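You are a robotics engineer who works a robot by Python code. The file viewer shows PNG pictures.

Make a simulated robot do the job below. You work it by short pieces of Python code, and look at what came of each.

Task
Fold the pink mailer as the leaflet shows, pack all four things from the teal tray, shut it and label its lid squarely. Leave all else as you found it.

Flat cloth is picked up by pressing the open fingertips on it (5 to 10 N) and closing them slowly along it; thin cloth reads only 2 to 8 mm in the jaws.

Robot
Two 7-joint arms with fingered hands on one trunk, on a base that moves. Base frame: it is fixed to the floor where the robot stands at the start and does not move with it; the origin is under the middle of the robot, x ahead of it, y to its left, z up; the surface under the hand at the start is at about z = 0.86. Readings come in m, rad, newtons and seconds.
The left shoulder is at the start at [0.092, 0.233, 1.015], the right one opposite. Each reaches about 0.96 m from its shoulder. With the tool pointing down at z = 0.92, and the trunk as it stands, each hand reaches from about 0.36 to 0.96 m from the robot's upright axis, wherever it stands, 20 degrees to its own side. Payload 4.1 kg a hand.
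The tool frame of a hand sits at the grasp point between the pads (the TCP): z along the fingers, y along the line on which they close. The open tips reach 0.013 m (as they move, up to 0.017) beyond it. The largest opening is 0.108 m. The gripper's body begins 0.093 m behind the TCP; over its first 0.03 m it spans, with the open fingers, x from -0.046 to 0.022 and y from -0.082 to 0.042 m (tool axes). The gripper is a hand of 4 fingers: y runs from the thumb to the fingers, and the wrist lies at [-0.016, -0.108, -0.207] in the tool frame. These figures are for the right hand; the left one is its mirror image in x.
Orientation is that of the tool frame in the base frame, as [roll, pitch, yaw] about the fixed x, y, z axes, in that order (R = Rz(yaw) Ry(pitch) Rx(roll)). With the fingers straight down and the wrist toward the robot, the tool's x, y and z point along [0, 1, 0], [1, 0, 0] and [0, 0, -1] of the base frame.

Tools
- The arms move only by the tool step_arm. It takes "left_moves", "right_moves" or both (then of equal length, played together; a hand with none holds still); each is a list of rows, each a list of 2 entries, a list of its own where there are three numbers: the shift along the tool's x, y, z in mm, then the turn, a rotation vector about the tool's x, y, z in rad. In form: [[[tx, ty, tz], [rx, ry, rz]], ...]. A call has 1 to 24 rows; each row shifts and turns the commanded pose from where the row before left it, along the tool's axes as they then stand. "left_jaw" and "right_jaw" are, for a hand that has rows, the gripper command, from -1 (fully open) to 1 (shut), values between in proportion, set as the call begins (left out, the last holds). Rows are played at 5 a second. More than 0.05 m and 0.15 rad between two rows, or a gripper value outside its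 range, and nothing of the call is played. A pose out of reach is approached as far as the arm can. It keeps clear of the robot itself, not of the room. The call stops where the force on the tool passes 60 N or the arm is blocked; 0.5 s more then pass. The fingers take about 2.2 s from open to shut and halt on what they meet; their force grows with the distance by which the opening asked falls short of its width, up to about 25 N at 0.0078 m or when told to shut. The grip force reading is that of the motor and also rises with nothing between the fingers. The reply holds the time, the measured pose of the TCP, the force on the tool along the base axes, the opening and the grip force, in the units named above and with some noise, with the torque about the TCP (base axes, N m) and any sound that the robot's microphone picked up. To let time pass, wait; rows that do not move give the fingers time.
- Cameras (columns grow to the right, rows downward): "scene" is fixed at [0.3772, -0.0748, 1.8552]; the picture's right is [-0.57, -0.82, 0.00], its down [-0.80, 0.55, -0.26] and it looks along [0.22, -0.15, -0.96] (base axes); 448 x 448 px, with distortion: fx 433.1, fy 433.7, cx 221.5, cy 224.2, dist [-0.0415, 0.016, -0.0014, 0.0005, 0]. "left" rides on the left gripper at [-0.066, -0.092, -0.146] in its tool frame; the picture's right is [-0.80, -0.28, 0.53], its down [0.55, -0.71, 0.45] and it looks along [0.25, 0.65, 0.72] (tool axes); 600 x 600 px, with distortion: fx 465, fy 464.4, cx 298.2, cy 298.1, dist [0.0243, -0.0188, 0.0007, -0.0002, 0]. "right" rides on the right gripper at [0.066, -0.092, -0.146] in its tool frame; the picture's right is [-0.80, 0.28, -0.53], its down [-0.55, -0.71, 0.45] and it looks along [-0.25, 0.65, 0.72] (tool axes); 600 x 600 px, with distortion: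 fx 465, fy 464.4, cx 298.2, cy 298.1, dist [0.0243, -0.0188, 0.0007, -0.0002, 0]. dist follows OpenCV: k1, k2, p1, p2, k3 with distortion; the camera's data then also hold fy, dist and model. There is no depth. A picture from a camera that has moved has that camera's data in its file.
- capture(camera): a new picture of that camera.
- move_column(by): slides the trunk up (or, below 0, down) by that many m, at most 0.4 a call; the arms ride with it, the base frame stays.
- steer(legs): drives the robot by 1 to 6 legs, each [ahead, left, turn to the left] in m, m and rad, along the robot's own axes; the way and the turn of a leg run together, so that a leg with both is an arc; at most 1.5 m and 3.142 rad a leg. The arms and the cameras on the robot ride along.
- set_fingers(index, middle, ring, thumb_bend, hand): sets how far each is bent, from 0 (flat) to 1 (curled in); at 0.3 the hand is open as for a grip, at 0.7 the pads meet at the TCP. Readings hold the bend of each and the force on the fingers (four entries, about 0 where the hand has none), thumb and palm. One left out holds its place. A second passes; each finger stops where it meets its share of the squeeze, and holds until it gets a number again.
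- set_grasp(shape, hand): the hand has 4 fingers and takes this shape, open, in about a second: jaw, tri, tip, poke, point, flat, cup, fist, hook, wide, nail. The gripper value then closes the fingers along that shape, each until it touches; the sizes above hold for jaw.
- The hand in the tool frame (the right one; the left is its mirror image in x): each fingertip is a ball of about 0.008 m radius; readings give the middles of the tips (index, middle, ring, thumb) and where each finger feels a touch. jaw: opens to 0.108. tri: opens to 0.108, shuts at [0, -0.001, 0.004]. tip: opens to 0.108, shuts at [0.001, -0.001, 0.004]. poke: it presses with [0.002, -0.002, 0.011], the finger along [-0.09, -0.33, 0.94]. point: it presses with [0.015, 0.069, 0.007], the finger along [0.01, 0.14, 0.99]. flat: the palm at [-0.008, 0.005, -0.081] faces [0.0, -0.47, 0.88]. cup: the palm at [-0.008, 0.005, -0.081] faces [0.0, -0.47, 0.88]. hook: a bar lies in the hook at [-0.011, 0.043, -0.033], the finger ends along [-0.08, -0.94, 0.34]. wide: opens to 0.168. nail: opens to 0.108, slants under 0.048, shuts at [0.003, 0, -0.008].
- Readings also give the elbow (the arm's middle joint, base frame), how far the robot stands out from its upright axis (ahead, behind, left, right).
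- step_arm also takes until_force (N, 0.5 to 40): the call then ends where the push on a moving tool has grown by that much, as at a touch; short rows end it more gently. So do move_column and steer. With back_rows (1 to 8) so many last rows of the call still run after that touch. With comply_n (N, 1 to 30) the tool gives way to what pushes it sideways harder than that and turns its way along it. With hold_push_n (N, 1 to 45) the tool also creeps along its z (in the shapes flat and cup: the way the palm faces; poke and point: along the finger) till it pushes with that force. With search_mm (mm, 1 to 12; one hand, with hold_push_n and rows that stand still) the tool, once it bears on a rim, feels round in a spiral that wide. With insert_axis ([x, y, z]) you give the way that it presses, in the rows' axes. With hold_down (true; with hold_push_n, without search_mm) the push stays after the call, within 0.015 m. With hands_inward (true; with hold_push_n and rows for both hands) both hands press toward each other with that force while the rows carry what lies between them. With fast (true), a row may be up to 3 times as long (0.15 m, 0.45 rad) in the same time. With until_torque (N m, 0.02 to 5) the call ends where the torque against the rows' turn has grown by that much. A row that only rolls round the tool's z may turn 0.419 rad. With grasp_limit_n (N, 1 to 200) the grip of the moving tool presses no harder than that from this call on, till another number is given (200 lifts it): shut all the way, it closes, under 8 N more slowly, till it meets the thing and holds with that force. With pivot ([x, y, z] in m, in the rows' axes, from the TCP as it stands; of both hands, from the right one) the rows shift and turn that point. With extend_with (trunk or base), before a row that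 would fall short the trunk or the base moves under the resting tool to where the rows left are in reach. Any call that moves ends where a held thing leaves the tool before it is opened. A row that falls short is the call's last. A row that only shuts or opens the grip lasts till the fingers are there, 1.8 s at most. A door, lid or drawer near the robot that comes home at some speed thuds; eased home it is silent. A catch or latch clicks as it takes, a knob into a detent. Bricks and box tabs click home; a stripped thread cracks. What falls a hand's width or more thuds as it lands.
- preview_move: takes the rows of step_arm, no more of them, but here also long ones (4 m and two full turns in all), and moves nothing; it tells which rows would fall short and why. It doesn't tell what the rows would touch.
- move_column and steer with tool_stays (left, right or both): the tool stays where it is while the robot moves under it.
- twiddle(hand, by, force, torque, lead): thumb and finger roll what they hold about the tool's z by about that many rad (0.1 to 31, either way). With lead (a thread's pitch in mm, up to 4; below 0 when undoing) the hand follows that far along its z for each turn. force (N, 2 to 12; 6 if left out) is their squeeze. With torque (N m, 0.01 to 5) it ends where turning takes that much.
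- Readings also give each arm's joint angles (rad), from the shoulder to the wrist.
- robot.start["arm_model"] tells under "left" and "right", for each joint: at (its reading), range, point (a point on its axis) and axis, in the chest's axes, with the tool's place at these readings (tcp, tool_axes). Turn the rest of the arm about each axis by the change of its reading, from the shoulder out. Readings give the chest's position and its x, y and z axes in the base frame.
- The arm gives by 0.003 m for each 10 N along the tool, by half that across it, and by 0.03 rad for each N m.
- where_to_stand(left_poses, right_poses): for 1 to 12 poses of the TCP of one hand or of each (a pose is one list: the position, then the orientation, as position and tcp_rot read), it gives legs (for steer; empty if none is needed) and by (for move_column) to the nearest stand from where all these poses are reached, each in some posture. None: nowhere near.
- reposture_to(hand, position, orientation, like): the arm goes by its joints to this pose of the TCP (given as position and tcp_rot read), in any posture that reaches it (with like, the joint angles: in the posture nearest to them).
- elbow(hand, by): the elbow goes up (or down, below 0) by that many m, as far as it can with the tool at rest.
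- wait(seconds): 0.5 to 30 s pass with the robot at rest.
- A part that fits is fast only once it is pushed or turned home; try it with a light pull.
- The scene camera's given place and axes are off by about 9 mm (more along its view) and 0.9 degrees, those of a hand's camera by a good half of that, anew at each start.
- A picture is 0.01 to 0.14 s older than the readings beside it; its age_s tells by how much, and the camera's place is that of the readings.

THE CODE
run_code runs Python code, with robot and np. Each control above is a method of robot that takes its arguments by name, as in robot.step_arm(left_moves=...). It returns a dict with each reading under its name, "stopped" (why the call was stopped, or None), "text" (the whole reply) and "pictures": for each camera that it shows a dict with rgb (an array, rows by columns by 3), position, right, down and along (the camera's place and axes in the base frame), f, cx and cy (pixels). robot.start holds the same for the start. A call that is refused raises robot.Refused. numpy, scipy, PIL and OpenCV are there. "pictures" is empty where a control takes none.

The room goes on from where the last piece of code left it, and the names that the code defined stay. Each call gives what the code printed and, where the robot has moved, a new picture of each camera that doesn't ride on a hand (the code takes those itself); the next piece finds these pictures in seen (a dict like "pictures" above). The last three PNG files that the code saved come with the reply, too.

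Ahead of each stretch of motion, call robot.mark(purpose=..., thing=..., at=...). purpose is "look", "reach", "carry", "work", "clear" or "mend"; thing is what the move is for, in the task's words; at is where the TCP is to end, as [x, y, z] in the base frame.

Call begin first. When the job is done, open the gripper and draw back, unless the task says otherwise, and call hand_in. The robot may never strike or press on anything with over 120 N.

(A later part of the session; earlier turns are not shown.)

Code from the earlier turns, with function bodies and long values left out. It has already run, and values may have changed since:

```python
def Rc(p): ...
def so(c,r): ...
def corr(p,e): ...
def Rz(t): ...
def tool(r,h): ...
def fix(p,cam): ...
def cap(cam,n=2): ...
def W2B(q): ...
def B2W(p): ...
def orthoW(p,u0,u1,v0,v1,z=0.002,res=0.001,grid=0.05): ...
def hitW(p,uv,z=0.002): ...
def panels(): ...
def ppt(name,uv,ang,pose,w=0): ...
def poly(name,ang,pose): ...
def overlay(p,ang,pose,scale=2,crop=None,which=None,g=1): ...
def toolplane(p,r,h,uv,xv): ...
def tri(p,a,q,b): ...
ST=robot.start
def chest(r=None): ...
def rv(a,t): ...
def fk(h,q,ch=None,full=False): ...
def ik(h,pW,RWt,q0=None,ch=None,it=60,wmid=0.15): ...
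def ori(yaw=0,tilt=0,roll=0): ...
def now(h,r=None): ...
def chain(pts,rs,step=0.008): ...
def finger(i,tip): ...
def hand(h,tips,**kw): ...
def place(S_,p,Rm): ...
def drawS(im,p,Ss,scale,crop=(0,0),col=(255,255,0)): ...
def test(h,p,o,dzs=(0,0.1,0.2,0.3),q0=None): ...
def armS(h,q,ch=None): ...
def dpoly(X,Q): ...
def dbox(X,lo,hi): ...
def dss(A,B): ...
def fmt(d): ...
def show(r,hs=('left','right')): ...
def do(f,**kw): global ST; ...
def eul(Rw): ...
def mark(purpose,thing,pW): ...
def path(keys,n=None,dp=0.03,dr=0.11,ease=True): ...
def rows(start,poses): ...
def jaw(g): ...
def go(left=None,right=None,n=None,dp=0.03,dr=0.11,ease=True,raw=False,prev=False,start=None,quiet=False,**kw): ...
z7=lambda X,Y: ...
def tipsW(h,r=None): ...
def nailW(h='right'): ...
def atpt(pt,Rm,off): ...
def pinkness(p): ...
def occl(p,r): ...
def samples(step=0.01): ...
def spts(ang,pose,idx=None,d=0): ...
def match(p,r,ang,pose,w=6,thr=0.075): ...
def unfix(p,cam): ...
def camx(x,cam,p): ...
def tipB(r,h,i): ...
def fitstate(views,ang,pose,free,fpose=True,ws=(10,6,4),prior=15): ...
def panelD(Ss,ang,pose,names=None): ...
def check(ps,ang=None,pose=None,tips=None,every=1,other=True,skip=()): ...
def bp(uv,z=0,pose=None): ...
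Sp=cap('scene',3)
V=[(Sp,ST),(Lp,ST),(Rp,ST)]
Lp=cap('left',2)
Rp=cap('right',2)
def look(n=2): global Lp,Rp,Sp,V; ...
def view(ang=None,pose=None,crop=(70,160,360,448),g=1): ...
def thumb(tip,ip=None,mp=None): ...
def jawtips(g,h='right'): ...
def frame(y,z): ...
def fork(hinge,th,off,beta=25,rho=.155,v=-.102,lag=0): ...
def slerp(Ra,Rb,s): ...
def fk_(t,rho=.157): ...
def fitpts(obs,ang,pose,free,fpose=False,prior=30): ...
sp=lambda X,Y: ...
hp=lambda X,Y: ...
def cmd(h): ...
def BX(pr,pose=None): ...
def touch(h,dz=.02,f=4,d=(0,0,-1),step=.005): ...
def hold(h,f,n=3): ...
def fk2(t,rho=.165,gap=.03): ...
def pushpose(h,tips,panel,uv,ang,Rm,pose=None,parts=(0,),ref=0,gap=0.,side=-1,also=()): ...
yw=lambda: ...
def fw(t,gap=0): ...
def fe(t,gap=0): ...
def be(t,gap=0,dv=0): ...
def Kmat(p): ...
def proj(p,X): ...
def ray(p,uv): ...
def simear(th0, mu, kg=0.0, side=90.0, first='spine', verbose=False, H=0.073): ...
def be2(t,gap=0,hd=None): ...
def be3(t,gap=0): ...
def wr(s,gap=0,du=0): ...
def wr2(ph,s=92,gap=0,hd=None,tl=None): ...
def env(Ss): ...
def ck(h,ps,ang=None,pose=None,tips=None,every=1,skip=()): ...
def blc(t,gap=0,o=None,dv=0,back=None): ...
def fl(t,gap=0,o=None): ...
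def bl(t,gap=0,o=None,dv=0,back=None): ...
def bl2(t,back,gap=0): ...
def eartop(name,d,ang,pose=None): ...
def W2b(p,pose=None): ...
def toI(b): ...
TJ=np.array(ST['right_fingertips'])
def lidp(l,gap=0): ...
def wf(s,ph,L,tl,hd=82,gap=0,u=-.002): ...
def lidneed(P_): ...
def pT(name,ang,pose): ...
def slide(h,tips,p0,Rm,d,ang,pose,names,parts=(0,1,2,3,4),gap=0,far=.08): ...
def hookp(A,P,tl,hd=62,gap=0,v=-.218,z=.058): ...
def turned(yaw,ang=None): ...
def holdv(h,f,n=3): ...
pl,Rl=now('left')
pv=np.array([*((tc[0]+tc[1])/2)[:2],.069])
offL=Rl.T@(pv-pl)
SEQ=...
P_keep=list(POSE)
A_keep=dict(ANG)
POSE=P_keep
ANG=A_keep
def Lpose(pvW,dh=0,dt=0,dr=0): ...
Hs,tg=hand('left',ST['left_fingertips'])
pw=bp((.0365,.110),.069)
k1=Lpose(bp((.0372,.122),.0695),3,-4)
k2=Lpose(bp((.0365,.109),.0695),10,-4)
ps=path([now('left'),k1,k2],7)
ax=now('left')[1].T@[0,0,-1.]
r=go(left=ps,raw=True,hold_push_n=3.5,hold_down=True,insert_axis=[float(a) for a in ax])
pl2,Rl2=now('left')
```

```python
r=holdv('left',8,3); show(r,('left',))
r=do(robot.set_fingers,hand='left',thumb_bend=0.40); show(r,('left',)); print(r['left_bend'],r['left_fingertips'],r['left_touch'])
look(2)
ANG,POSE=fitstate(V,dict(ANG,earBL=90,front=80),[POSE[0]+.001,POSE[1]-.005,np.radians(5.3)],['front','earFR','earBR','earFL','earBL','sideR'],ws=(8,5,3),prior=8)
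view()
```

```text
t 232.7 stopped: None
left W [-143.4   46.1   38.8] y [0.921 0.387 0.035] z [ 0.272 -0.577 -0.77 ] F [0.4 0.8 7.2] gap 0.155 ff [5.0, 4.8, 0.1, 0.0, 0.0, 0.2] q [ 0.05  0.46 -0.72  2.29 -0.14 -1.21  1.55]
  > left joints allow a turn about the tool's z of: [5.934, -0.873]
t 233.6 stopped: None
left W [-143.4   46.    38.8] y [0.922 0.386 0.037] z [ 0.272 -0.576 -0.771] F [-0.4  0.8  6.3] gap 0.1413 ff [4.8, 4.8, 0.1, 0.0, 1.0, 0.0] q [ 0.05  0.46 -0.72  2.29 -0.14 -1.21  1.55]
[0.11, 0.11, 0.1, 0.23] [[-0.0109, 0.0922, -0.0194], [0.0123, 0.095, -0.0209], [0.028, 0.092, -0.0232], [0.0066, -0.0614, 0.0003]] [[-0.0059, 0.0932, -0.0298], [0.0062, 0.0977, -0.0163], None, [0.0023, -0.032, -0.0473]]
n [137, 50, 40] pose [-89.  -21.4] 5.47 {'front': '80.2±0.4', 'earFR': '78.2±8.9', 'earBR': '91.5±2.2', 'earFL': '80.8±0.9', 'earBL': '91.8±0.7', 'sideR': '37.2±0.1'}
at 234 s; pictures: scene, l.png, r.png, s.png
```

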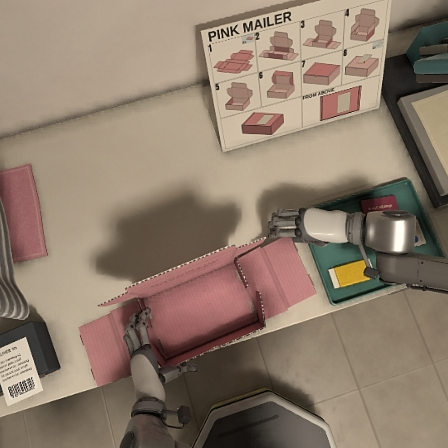

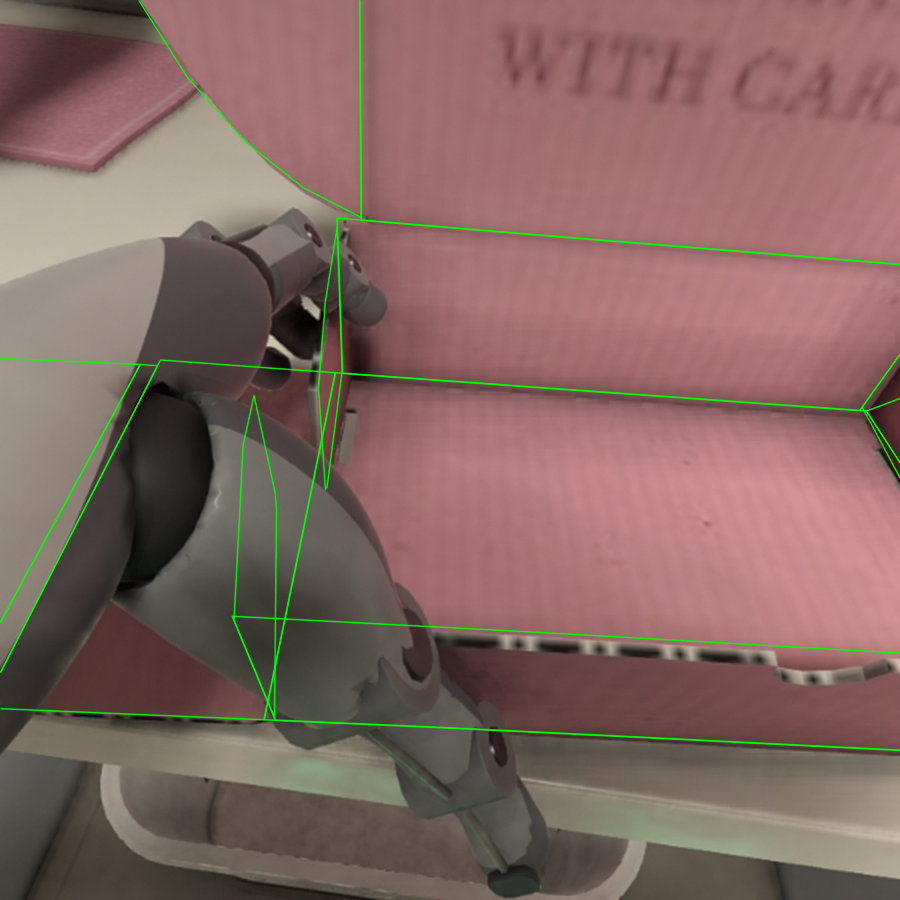

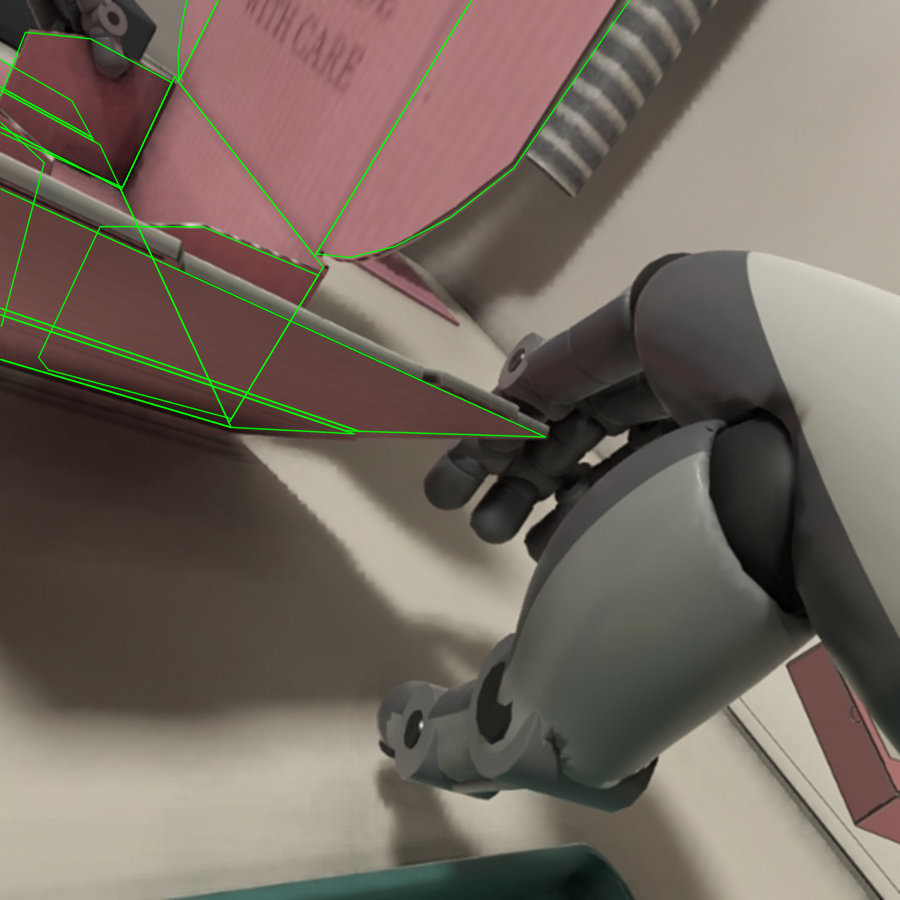

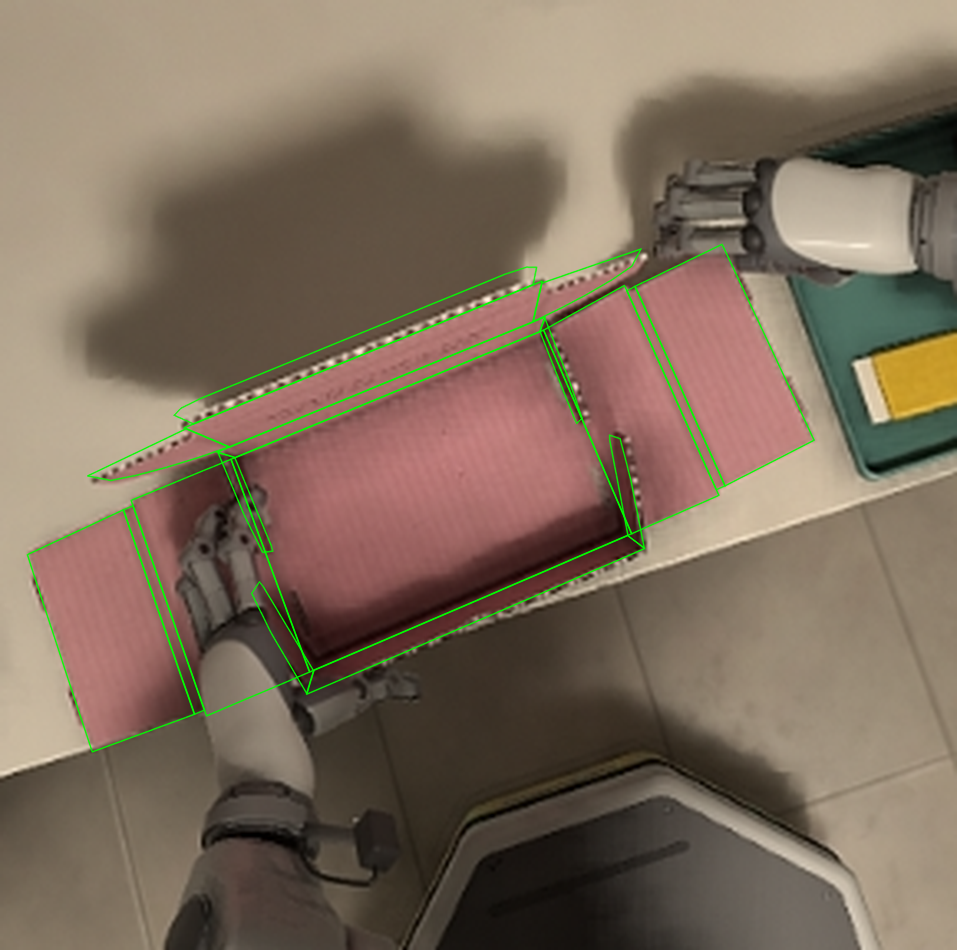

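```python
POSE=[-.090,-.021,np.radians(5.4)]; yb=5.4; ANG.update(front=79.5,earFR=76,earBR=88,lid=-1,back=93,sideR=37.5)
def wf(s,ph,L,tl,hd=82,gap=0,u=.02):
    p1=min(ph,90) if ph>50 else ph/2
    A=dict(ANG,sideR=s,spineR=p1,innerR=ph-p1,earFR=90 if s>80 else ANG['earFR'],earBR=90 if s>80 else ANG['earBR'])
    return pushpose('right',TJ,'innerR',(u,-.197-L),A,ori(hd+yb,tl,0),gap=gap,parts=(0,1,2),ref=1),A
q2=wf(37.5,0,.064,34,66,gap=.008,u=.035)[0]; print(q2[0]*1e3, W2b(q2[0]+q2[1]@TJ[1])*1e3, W2b(q2[0]+q2[1]@TJ[3])*1e3)
p0,R0=now('right'); Rb=Rz(POSE[2])
q1=(p0+Rb@[-.004,-.028,.012],ori(65,31))
print(q1[0]*1e3)
psA=path([(p0,R0),q1,q2],6,ease=False); ck('right',psA,ANG,POSE)
SEQ=[(43,0,.063,42,70),(52,2,.060,50,75),(65,6,.056,50,78),(80,10,.052,48,80),(90,15,.048,46,82)]
S_=[wf(*a) for a in SEQ]; ck('right',[s[0] for s in S_],[s[1] for s in S_],POSE)
```

```text
[ -49.8529 -298.5461   39.9957] [  35.     -257.4196   55.5475] [   5.7775 -304.3691   19.4447]
[   8.6274 -279.025    56.4   ]
0 [  10 -268   53] e0 m0.70 table 26 tray 10 [idx:innerR 6] LR 314
1 [   9 -279   56] e0 m0.67 table 29 tray 9 [idx:innerR 3] LR 325
2 [   3 -287   56] e0 m0.66 table 28 tray 8 [idx:innerR -1] LR 331
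3 [ -10 -293   54] e0 m0.67 table 26 tray 6 [idx:innerR 2] [mid:innerR 10] LR 335
4 [ -28 -297   49] e0 m0.68 table 21 tray 1 [idx:innerR 6] [mid:innerR 11] LR 328
5 [ -50 -299   40] e0 m0.70 table 11 tray -9 [idx:innerR 10] LR 317
0 [ -64 -282   60] e0 m0.66 table 28 tray 8 [idx:innerR 1] [mid:innerR 4] LR 300
1 [ -64 -257   79] e0 m0.70 tray 26 [idx:innerR 2] [mid:innerR 4] [rng:innerR 12] LR 284
2 [ -66 -223  100] e0 m0.72  [idx:innerR 2] [mid:innerR 3] [rng:innerR 10] LR 260
3 [ -69 -186  111] e0 m0.74  [idx:innerR 2] [mid:innerR 6] [rng:innerR 10] LR 232
4 [ -70 -159  110] e0 m0.74  [idx:innerR 2] [mid:innerR 5] [rng:innerR 9] LR 210
at 234 s; pictures: none, as the robot has not moved
```

```python
def tipat(b,Rm,k=1,tips=None): return atpt(bp(b[:2],b[2]),Rm,(TJ if tips is None else tips)[k])
print(W2b(p0+R0@TJ[1])*1e3)
q1=tipat((.106,-.252,.078),ori(65,31)); q2=tipat((.075,-.259,.083),ori(70,35)); q3=tipat((.03,-.257,.083),ori(76,40))
psA=path([(p0,R0),q1,q2,q3],7,ease=False); ck('right',psA,ANG,POSE)
Hr,tgr=hand('right',TJ)
def wingang(ps,s0=37.5):
    out=[]
    for p,Rm in ps:
        Hh=place(Hr,p,Rm)
        while min(panelD(Hh,dict(ANG,sideR=s0),POSE,['innerR','sideR']).values())<.001 and s0<100: s0+=.5
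        T=np.linalg.inv(pT('innerR',dict(ANG,sideR=s0),POSE)); out.append((s0,((T@np.r_[p+Rm@TJ[1],1])[:3]*1e3).round()))
    return out
q4=tipat((.022,-.228,.085),ori(79,46))
psB=path([q3,q4]+[s[0] for s in S_[1:]],10,ease=False); print(wingang(psB)); ck('right',psB)
```

```text
[ 102.9615 -218.3497   57.9293]
0 [  16 -268   55] e0 m0.70 table 28 tray 12 LR 315
1 [  17 -280   62] e0 m0.67 table 35 tray 15 LR 329
2 [  14 -289   65] e0 m0.65 table 38 tray 18 [idx:innerR 11] LR 336
3 [  -4 -295   67] e0 m0.66 table 38 tray 18 [idx:innerR 6] LR 339
4 [ -20 -297   67] e0 m0.68 table 37 tray 17 [idx:innerR 7] LR 334
5 [ -36 -298   66] e0 m0.69 table 36 tray 16 [idx:innerR 8] LR 327
6 [ -52 -298   64] e0 m0.71 table 33 tray 13 [idx:innerR 7] LR 319
[(42.5, array([  25., -263.,  -23.])), (47.5, array([  22., -253.,  -26.])), (51.5, array([  20., -256.,  -21.])), (57.0, array([  20., -257.,  -19.])), (63.0, array([  20., -255.,  -17.])), (69.0, array([  20., -253.,  -15.])), (75.0, array([  20., -252.,  -13.])), (82.0, array([  20., -251.,  -13.])), (89.0, array([  20., -248.,  -13.])), (96.0, array([  20., -246.,  -12.]))]
0 [ -58 -282   64] e0 m0.63 table 32 tray 12 LR 303
1 [ -61 -269   64] e0 m0.67 table 30 tray 15 LR 291
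2 [ -63 -260   75] e0 m0.71 tray 24 LR 286
3 [ -64 -249   86] e0 m0.73 tray 31 LR 278
4 [ -65 -235   94] e0 m0.75 tray 38 LR 269
5 [ -66 -221  101] e0 m0.77  LR 258
6 [ -67 -206  107] e0 m0.79  LR 247
7 [ -68 -191  110] e0 m0.80  LR 236
8 [ -69 -175  111] e0 m0.81  LR 223
9 [ -70 -159  110] e0 m0.81  LR 210
at 234 s; pictures: none, as the robot has not moved
```

```python
r=holdv('left',8,2); show(r,('left',))
mark('work','pink mailer (raise right side wall)',psB[7][0])
r=go(right=psA+psB[:8],raw=True); show(r,('left',))
look(2); view(dict(ANG,sideR=80,spineR=3,innerR=3,earFR=84))
```

```text
t 234.4 stopped: stopped in row 2 (left hand): the held thing left the tool; the commanded pose is now the measured one
left W [-143.    45.5   39.2] y [0.92  0.389 0.046] z [ 0.28  -0.57  -0.772] F [0.4 0.8 2.6] gap 0.1408 ff [3.9, 4.4, 0.0, 0.0, 0.5, 0.0] q [ 0.05  0.46 -0.72  2.29 -0.16 -1.22  1.55]
  > left joints allow a turn about the tool's z of: [5.934, -0.873]
  > stopped in row 2 (left hand): the held thing left the tool; the commanded pose is now the measured one
t 235.5 stopped: stopped in row 4 (left hand): the held thing left the tool; the commanded pose is now the measured one
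right W [  16.3 -277.5   61.5] y [0.375 0.772 0.514] z [ 0.225  0.462 -0.858] F [ 0.4  0.2 -0.1] gap 0.0502 ff [0.0, 0.1, 0.0, 0.0, 0.0, 0.1] q [ 1.2   1.17 -1.89  1.62  0.71  0.52  0.58]
  > right joints allow a turn about the tool's z of: [0.349, -4.712]
  > stopped in row 4 (left hand): the held thing left the tool; the commanded pose is now the measured one
t 235.5 stopped: stopped in row 4 (left hand): the held thing left the tool; the commanded pose is now the measured one
left W [-143.4   45.7   38.6] y [0.92  0.388 0.048] z [ 0.279 -0.566 -0.775] F [-0.2  0.2 -0.5] gap 0.1407 ff [4.0, 4.5, 0.0, 0.0, 0.7, 0.1] q [ 0.05  0.46 -0.72  2.29 -0.16 -1.22  1.55]
  > right joints allow a turn about the tool's z of: [0.349, -4.712]
  > stopped in row 4 (left hand): the held thing left the tool; the commanded pose is now the measured one
at 236 s; pictures: scene, l.png, r.png, s.png
```

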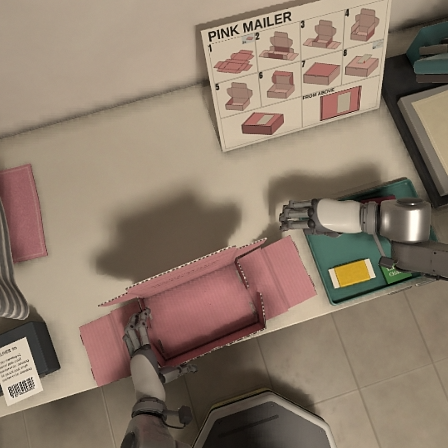

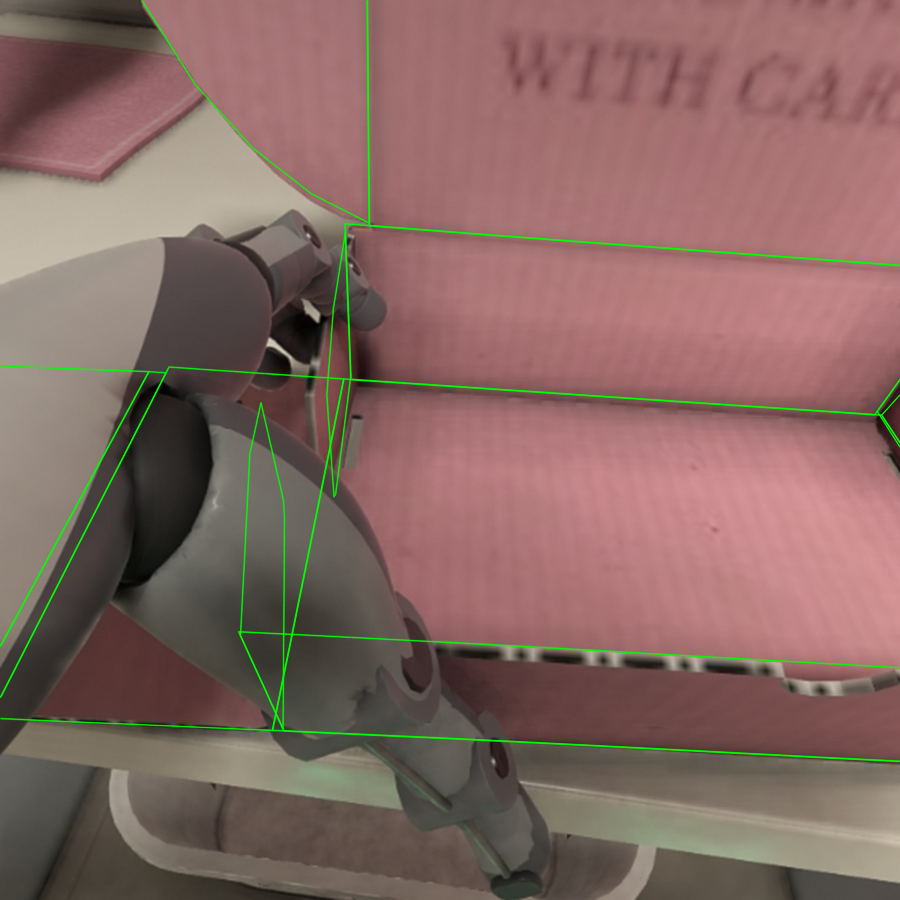

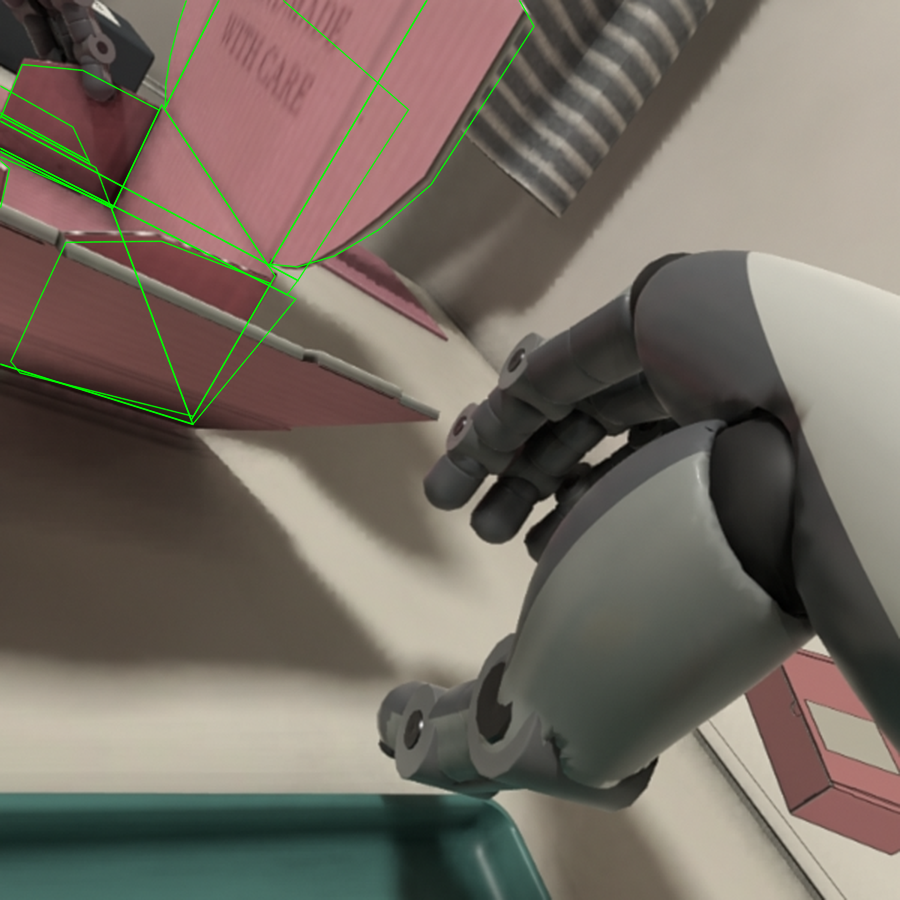

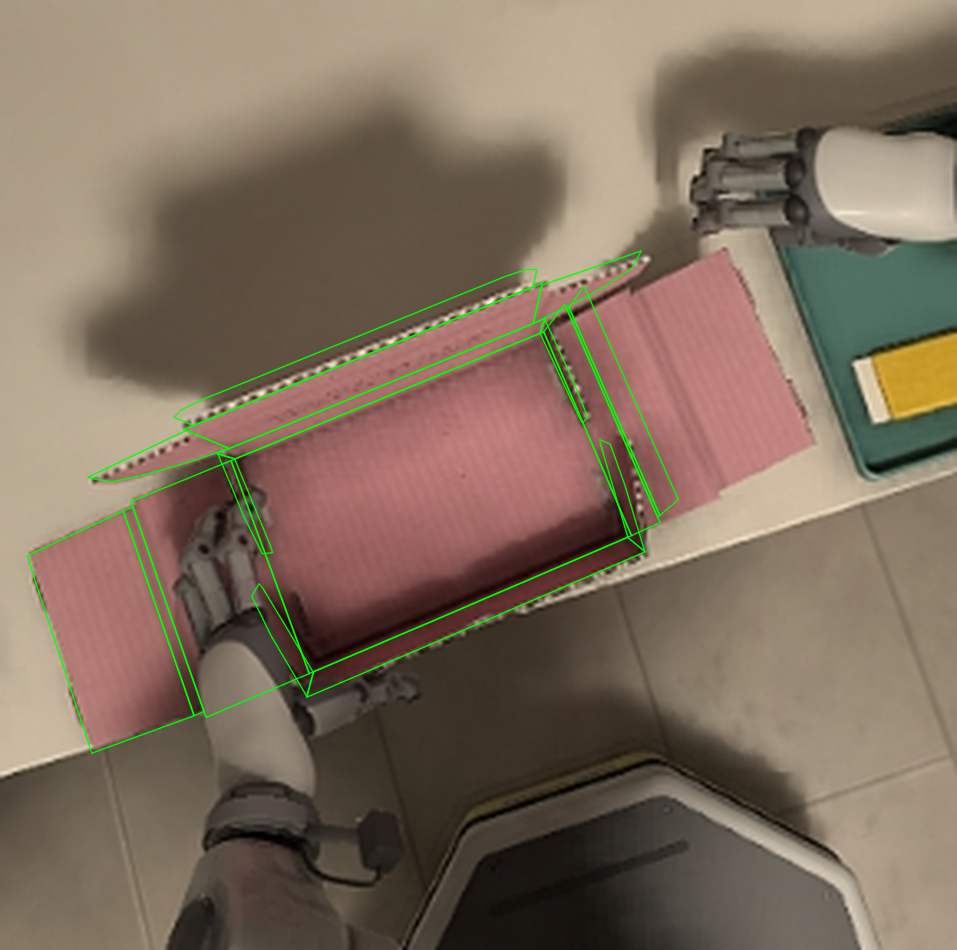

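```python
print(ST['left_bend'],ST['left_fingertips'][3])
mark('work','pink mailer (hold left back ear and front wall)',now('left')[0])
r=do(robot.set_fingers,hand='left',thumb_bend=0.28); show(r,('left',)); print(r['left_bend'],r['left_fingertips'][3])
r=holdv('left',8,3); show(r,('left',)); print(r['left_bend'],r['left_fingertips'][3],r.get('left_still pressing with'))
look(2); view()
```

```text
[0.12, 0.12, 0.1, 0.27] [0.0076, -0.0623, 0.0015]
t 237.4 stopped: None
left W [-143.5   45.7   38.6] y [0.921 0.388 0.047] z [ 0.278 -0.567 -0.776] F [-0.7  0.3  0.4] gap 0.1417 ff [4.1, 4.4, 0.0, 0.1, 0.6, 0.0] q [ 0.05  0.46 -0.72  2.29 -0.16 -1.22  1.55]
[0.11, 0.12, 0.1, 0.28] [0.0078, -0.0617, 0.0022]
t 238.4 stopped: None
left W [-144.7   46.5   36.2] y [0.92  0.387 0.057] z [ 0.285 -0.563 -0.775] F [-0.9 -0.5  7.4] gap 0.1423 ff [5.1, 4.5, 0.0, 0.0, 1.9, 0.1] q [ 0.04  0.46 -0.72  2.28 -0.17 -1.2   1.54]
  > left joints allow a turn about the tool's z of: [5.934, -0.873]
[0.1, 0.11, 0.1, 0.28] [0.0078, -0.0617, 0.0022] 8
at 238 s; pictures: scene, l.png, r.png, s.png
```

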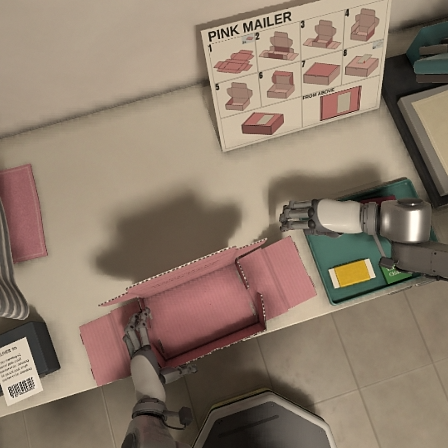

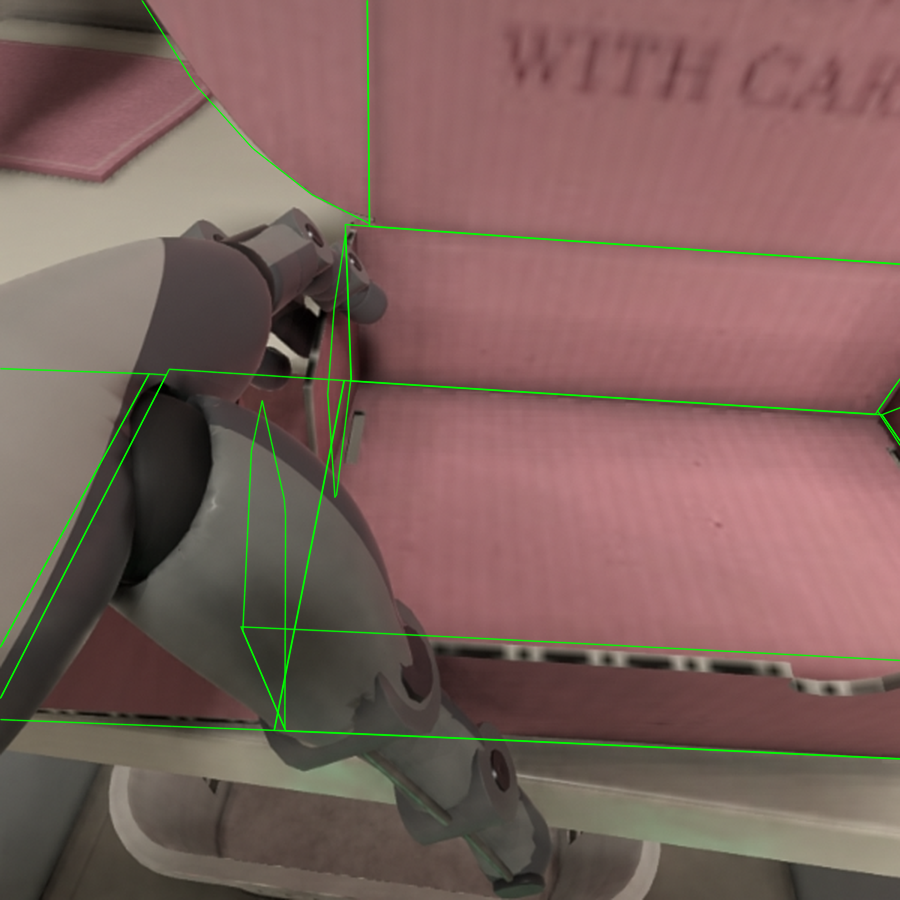

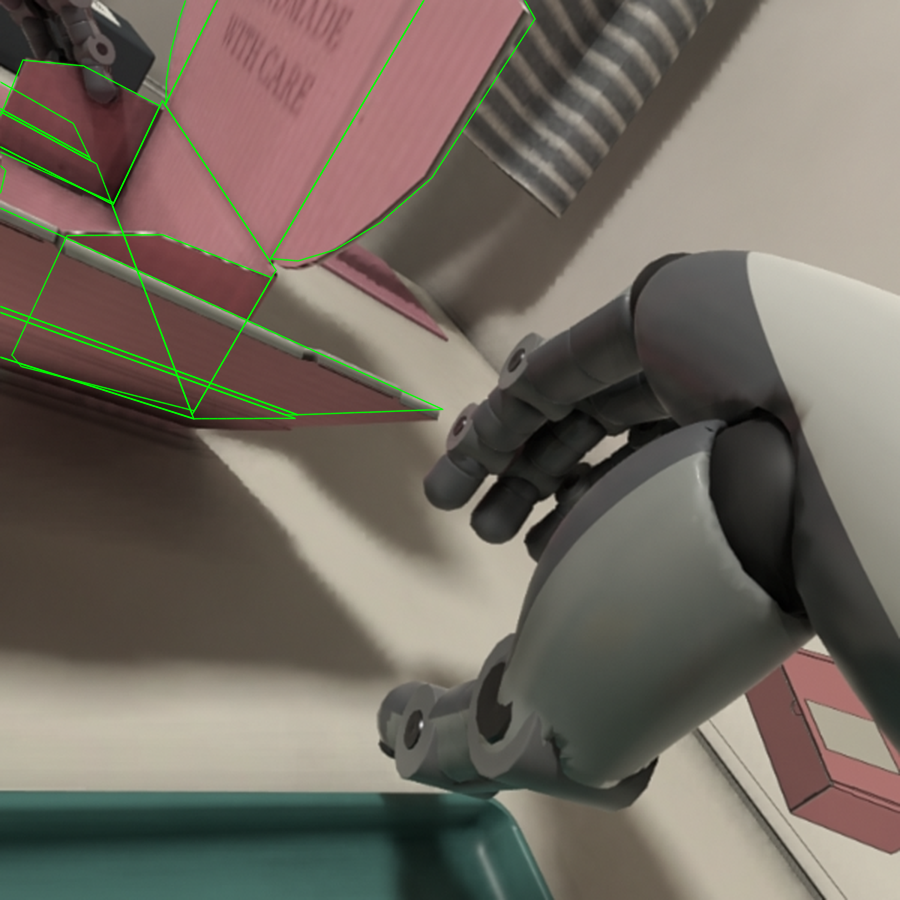

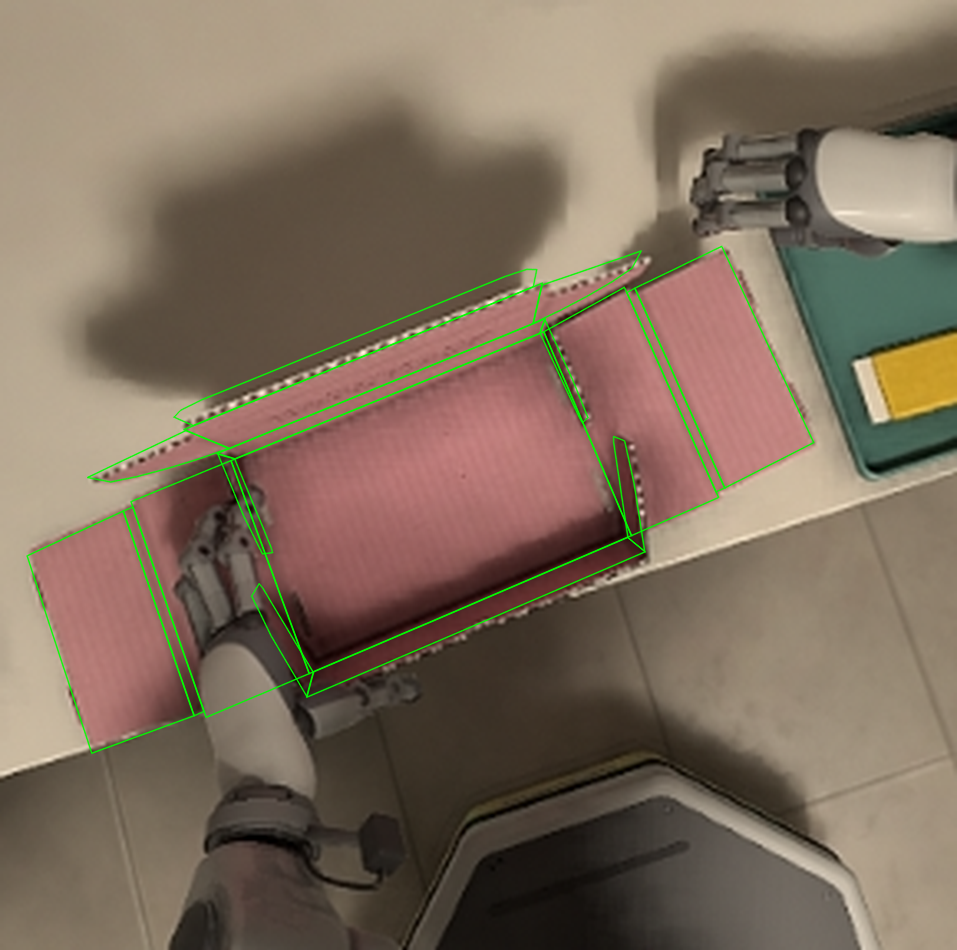

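```python
POSE=[-.091,-.0225,np.radians(5.2)]; ANG.update(front=78,earBL=87)
psA=path([now('right'),q2,q3],5,ease=False)
mark('work','pink mailer (raise right side wall)',psB[7][0])
r=go(right=psA+psB[:8],raw=True); show(r,('left',))
look(2); view(dict(ANG,sideR=80,spineR=3,innerR=3,earFR=84))
```

```text
t 241.5 stopped: None
right W [ -67.9 -190.4  109. ] y [0.06  0.663 0.746] z [ 0.067  0.743 -0.666] F [ 0.4 -2.4  0.6] gap 0.0506 ff [0.0, 2.8, 0.0, 0.1, 0.0, 0.1] q [ 1.19  1.12 -1.91  1.67  0.6   0.9   0.53]
  > right joints allow a turn about the tool's z of: [0.698, -6.283]
t 241.5 stopped: None
left W [-143.9   48.8   32. ] y [0.917 0.393 0.064] z [ 0.294 -0.56  -0.774] F [-2.   2.7  6. ] gap 0.1435 ff [3.6, 4.6, 0.0, 0.0, 0.8, 0.1] q [ 0.03  0.45 -0.72  2.27 -0.19 -1.18  1.55]
  > right joints allow a turn about the tool's z of: [0.698, -6.283]
at 241 s; pictures: scene, l.png, r.png, s.png
```

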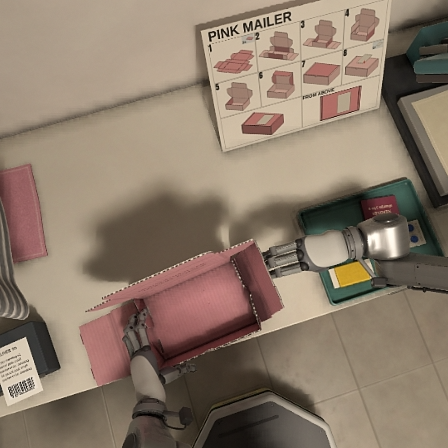

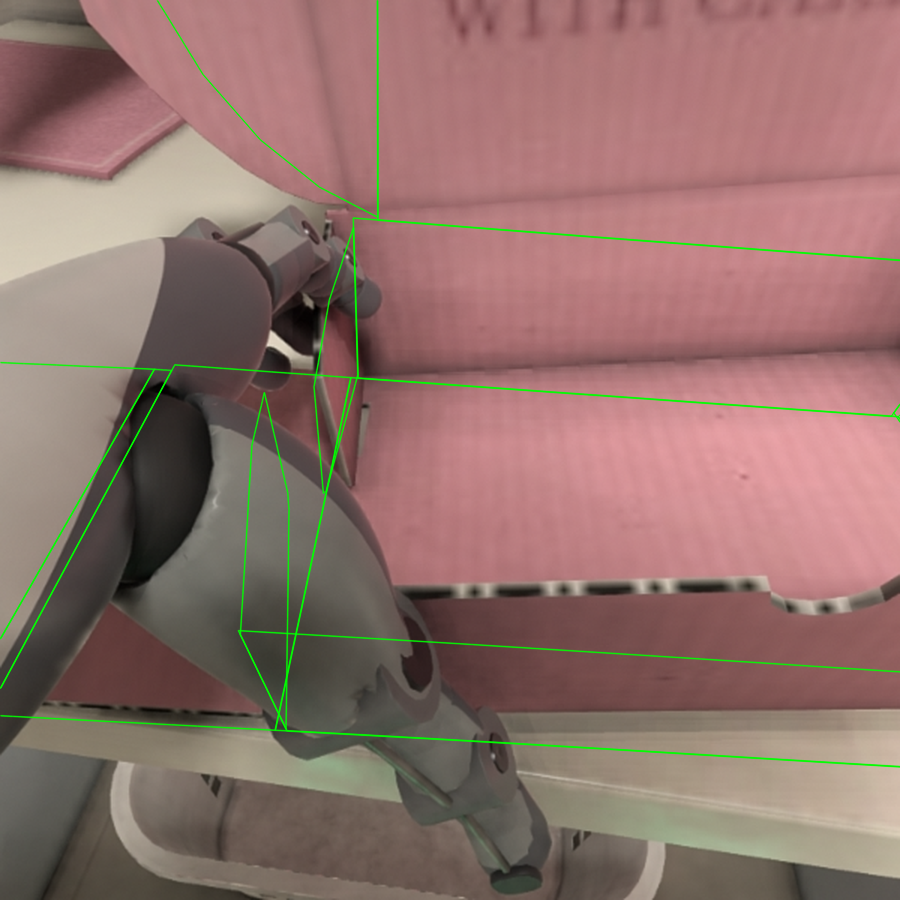

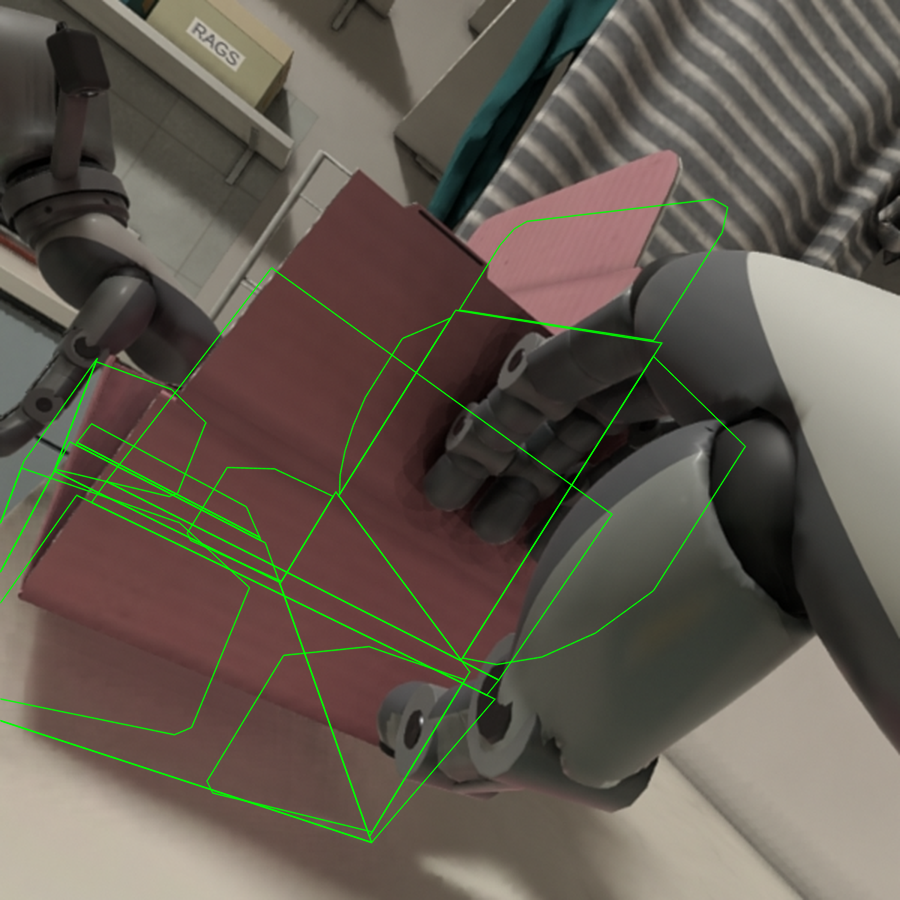

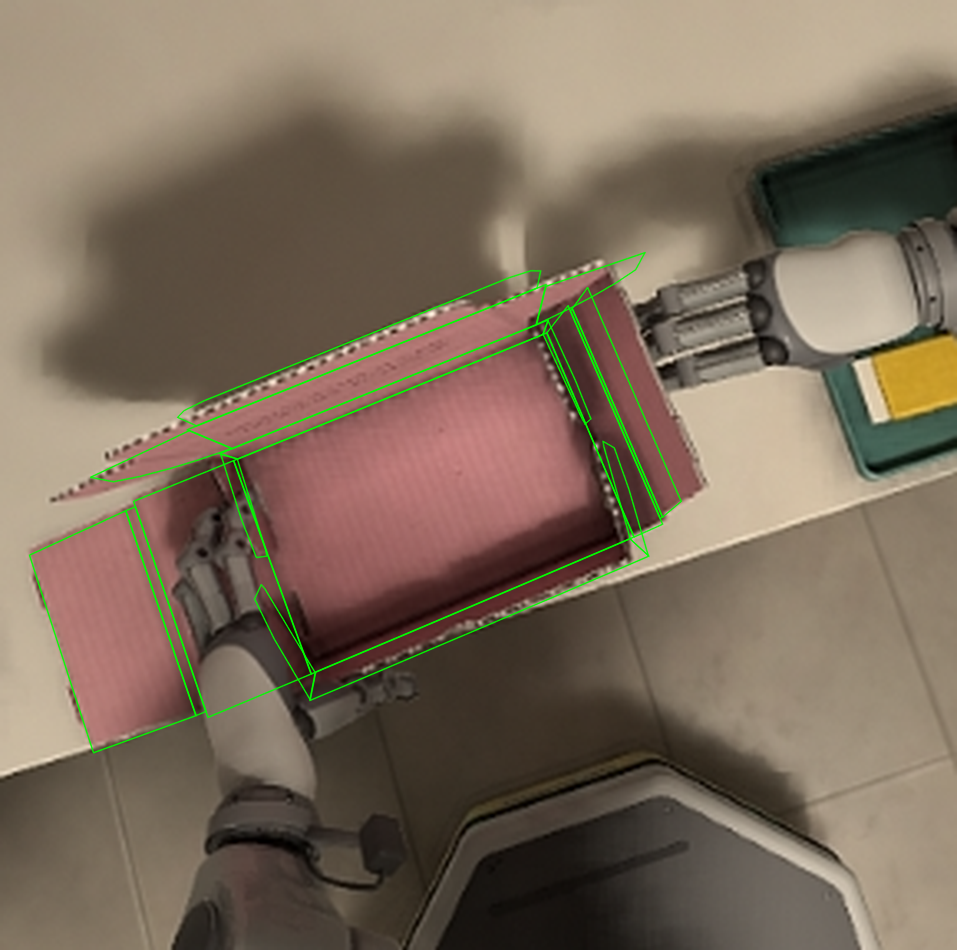

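```python
obs=[(Lp,'base',(.076,.114),hp(368,376)),(Lp,'back',(.148,.1055),hp(349,209)),(Lp,'earBL',(.0815,.183),hp(352,484)),(Lp,'earBL',(.1297,.183),hp(318,372)),
(Rp,'innerR',(-.0686,-.2675),hp(358,170)),(Rp,'base',(-.076,-.117),hp(20,597)),(Rp,'front',(-.1465,-.114),hp(108,358)),
(Sp,'innerR',(-.0686,-.2675),sp(706,484)),(Sp,'innerL',(.0686,.2675),sp(30,550)),(Sp,'innerL',(-.0686,.2675),sp(93,750)),(Sp,'dustL',(.2629,.169),sp(52,500)),(Sp,'dustR',(.2629,-.169),sp(602,262)),(Sp,'front',(-.1465,-.114),sp(630,558)),(Sp,'back',(.1445,-.114),sp(531,322))]
A1,P1=fitpts(obs,dict(ANG,roll=8,sideL=8,sideR=70,spineR=3,innerR=3,earFR=88,earBR=90),POSE,['roll','sideL','back','lid','front','earBL','sideR','innerR'],fpose=True)
A1,P1=fitstate(V,A1,P1,['roll','sideL','front','sideR','innerR','earFR','earBR'],ws=(5,3),prior=4)
view(A1,P1)
pr,Rr=now('right'); print([None if t is None else (W2b(pr+Rr@t,P1)*1e3).round() for t in ST['right_touch']], ST['right_ft_torque'])
```

```text
res [-2.  -0.8 -0.2  0.3 -0.6  0.1  0.6  1.  -0.1 -0.2 -0.9 -1.   0.   0.1  0.1  0.2 -0.2  0.  -0.  -1.3 -0.2  0.3  0.5 -0.5  1.1 -0.2 -0.8 -3.9] pose [-88.2 -22.4] 5.09 {'roll': np.float64(8.5), 'sideL': np.float64(7.3), 'back': np.float64(92.6), 'lid': np.float64(2.6), 'front': np.float64(78.4), 'earBL': np.float64(94.5), 'sideR': np.float64(61.1), 'innerR': np.float64(12.4)}
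n [129, 41, 109] pose [-88.1 -19.5] 4.95 {'roll': '8.6±0.2', 'sideL': '5.4±0.8', 'front': '79.0±0.3', 'sideR': '61.2±1.6', 'innerR': '11.0±3.3', 'earFR': '86.2±1.7', 'earBR': '90.0±4.0'}
[None, array([  19., -141.,  151.]), None, None] [0.14, -0.02, -0.05]
at 241 s; pictures: l.png, r.png, s.png
```

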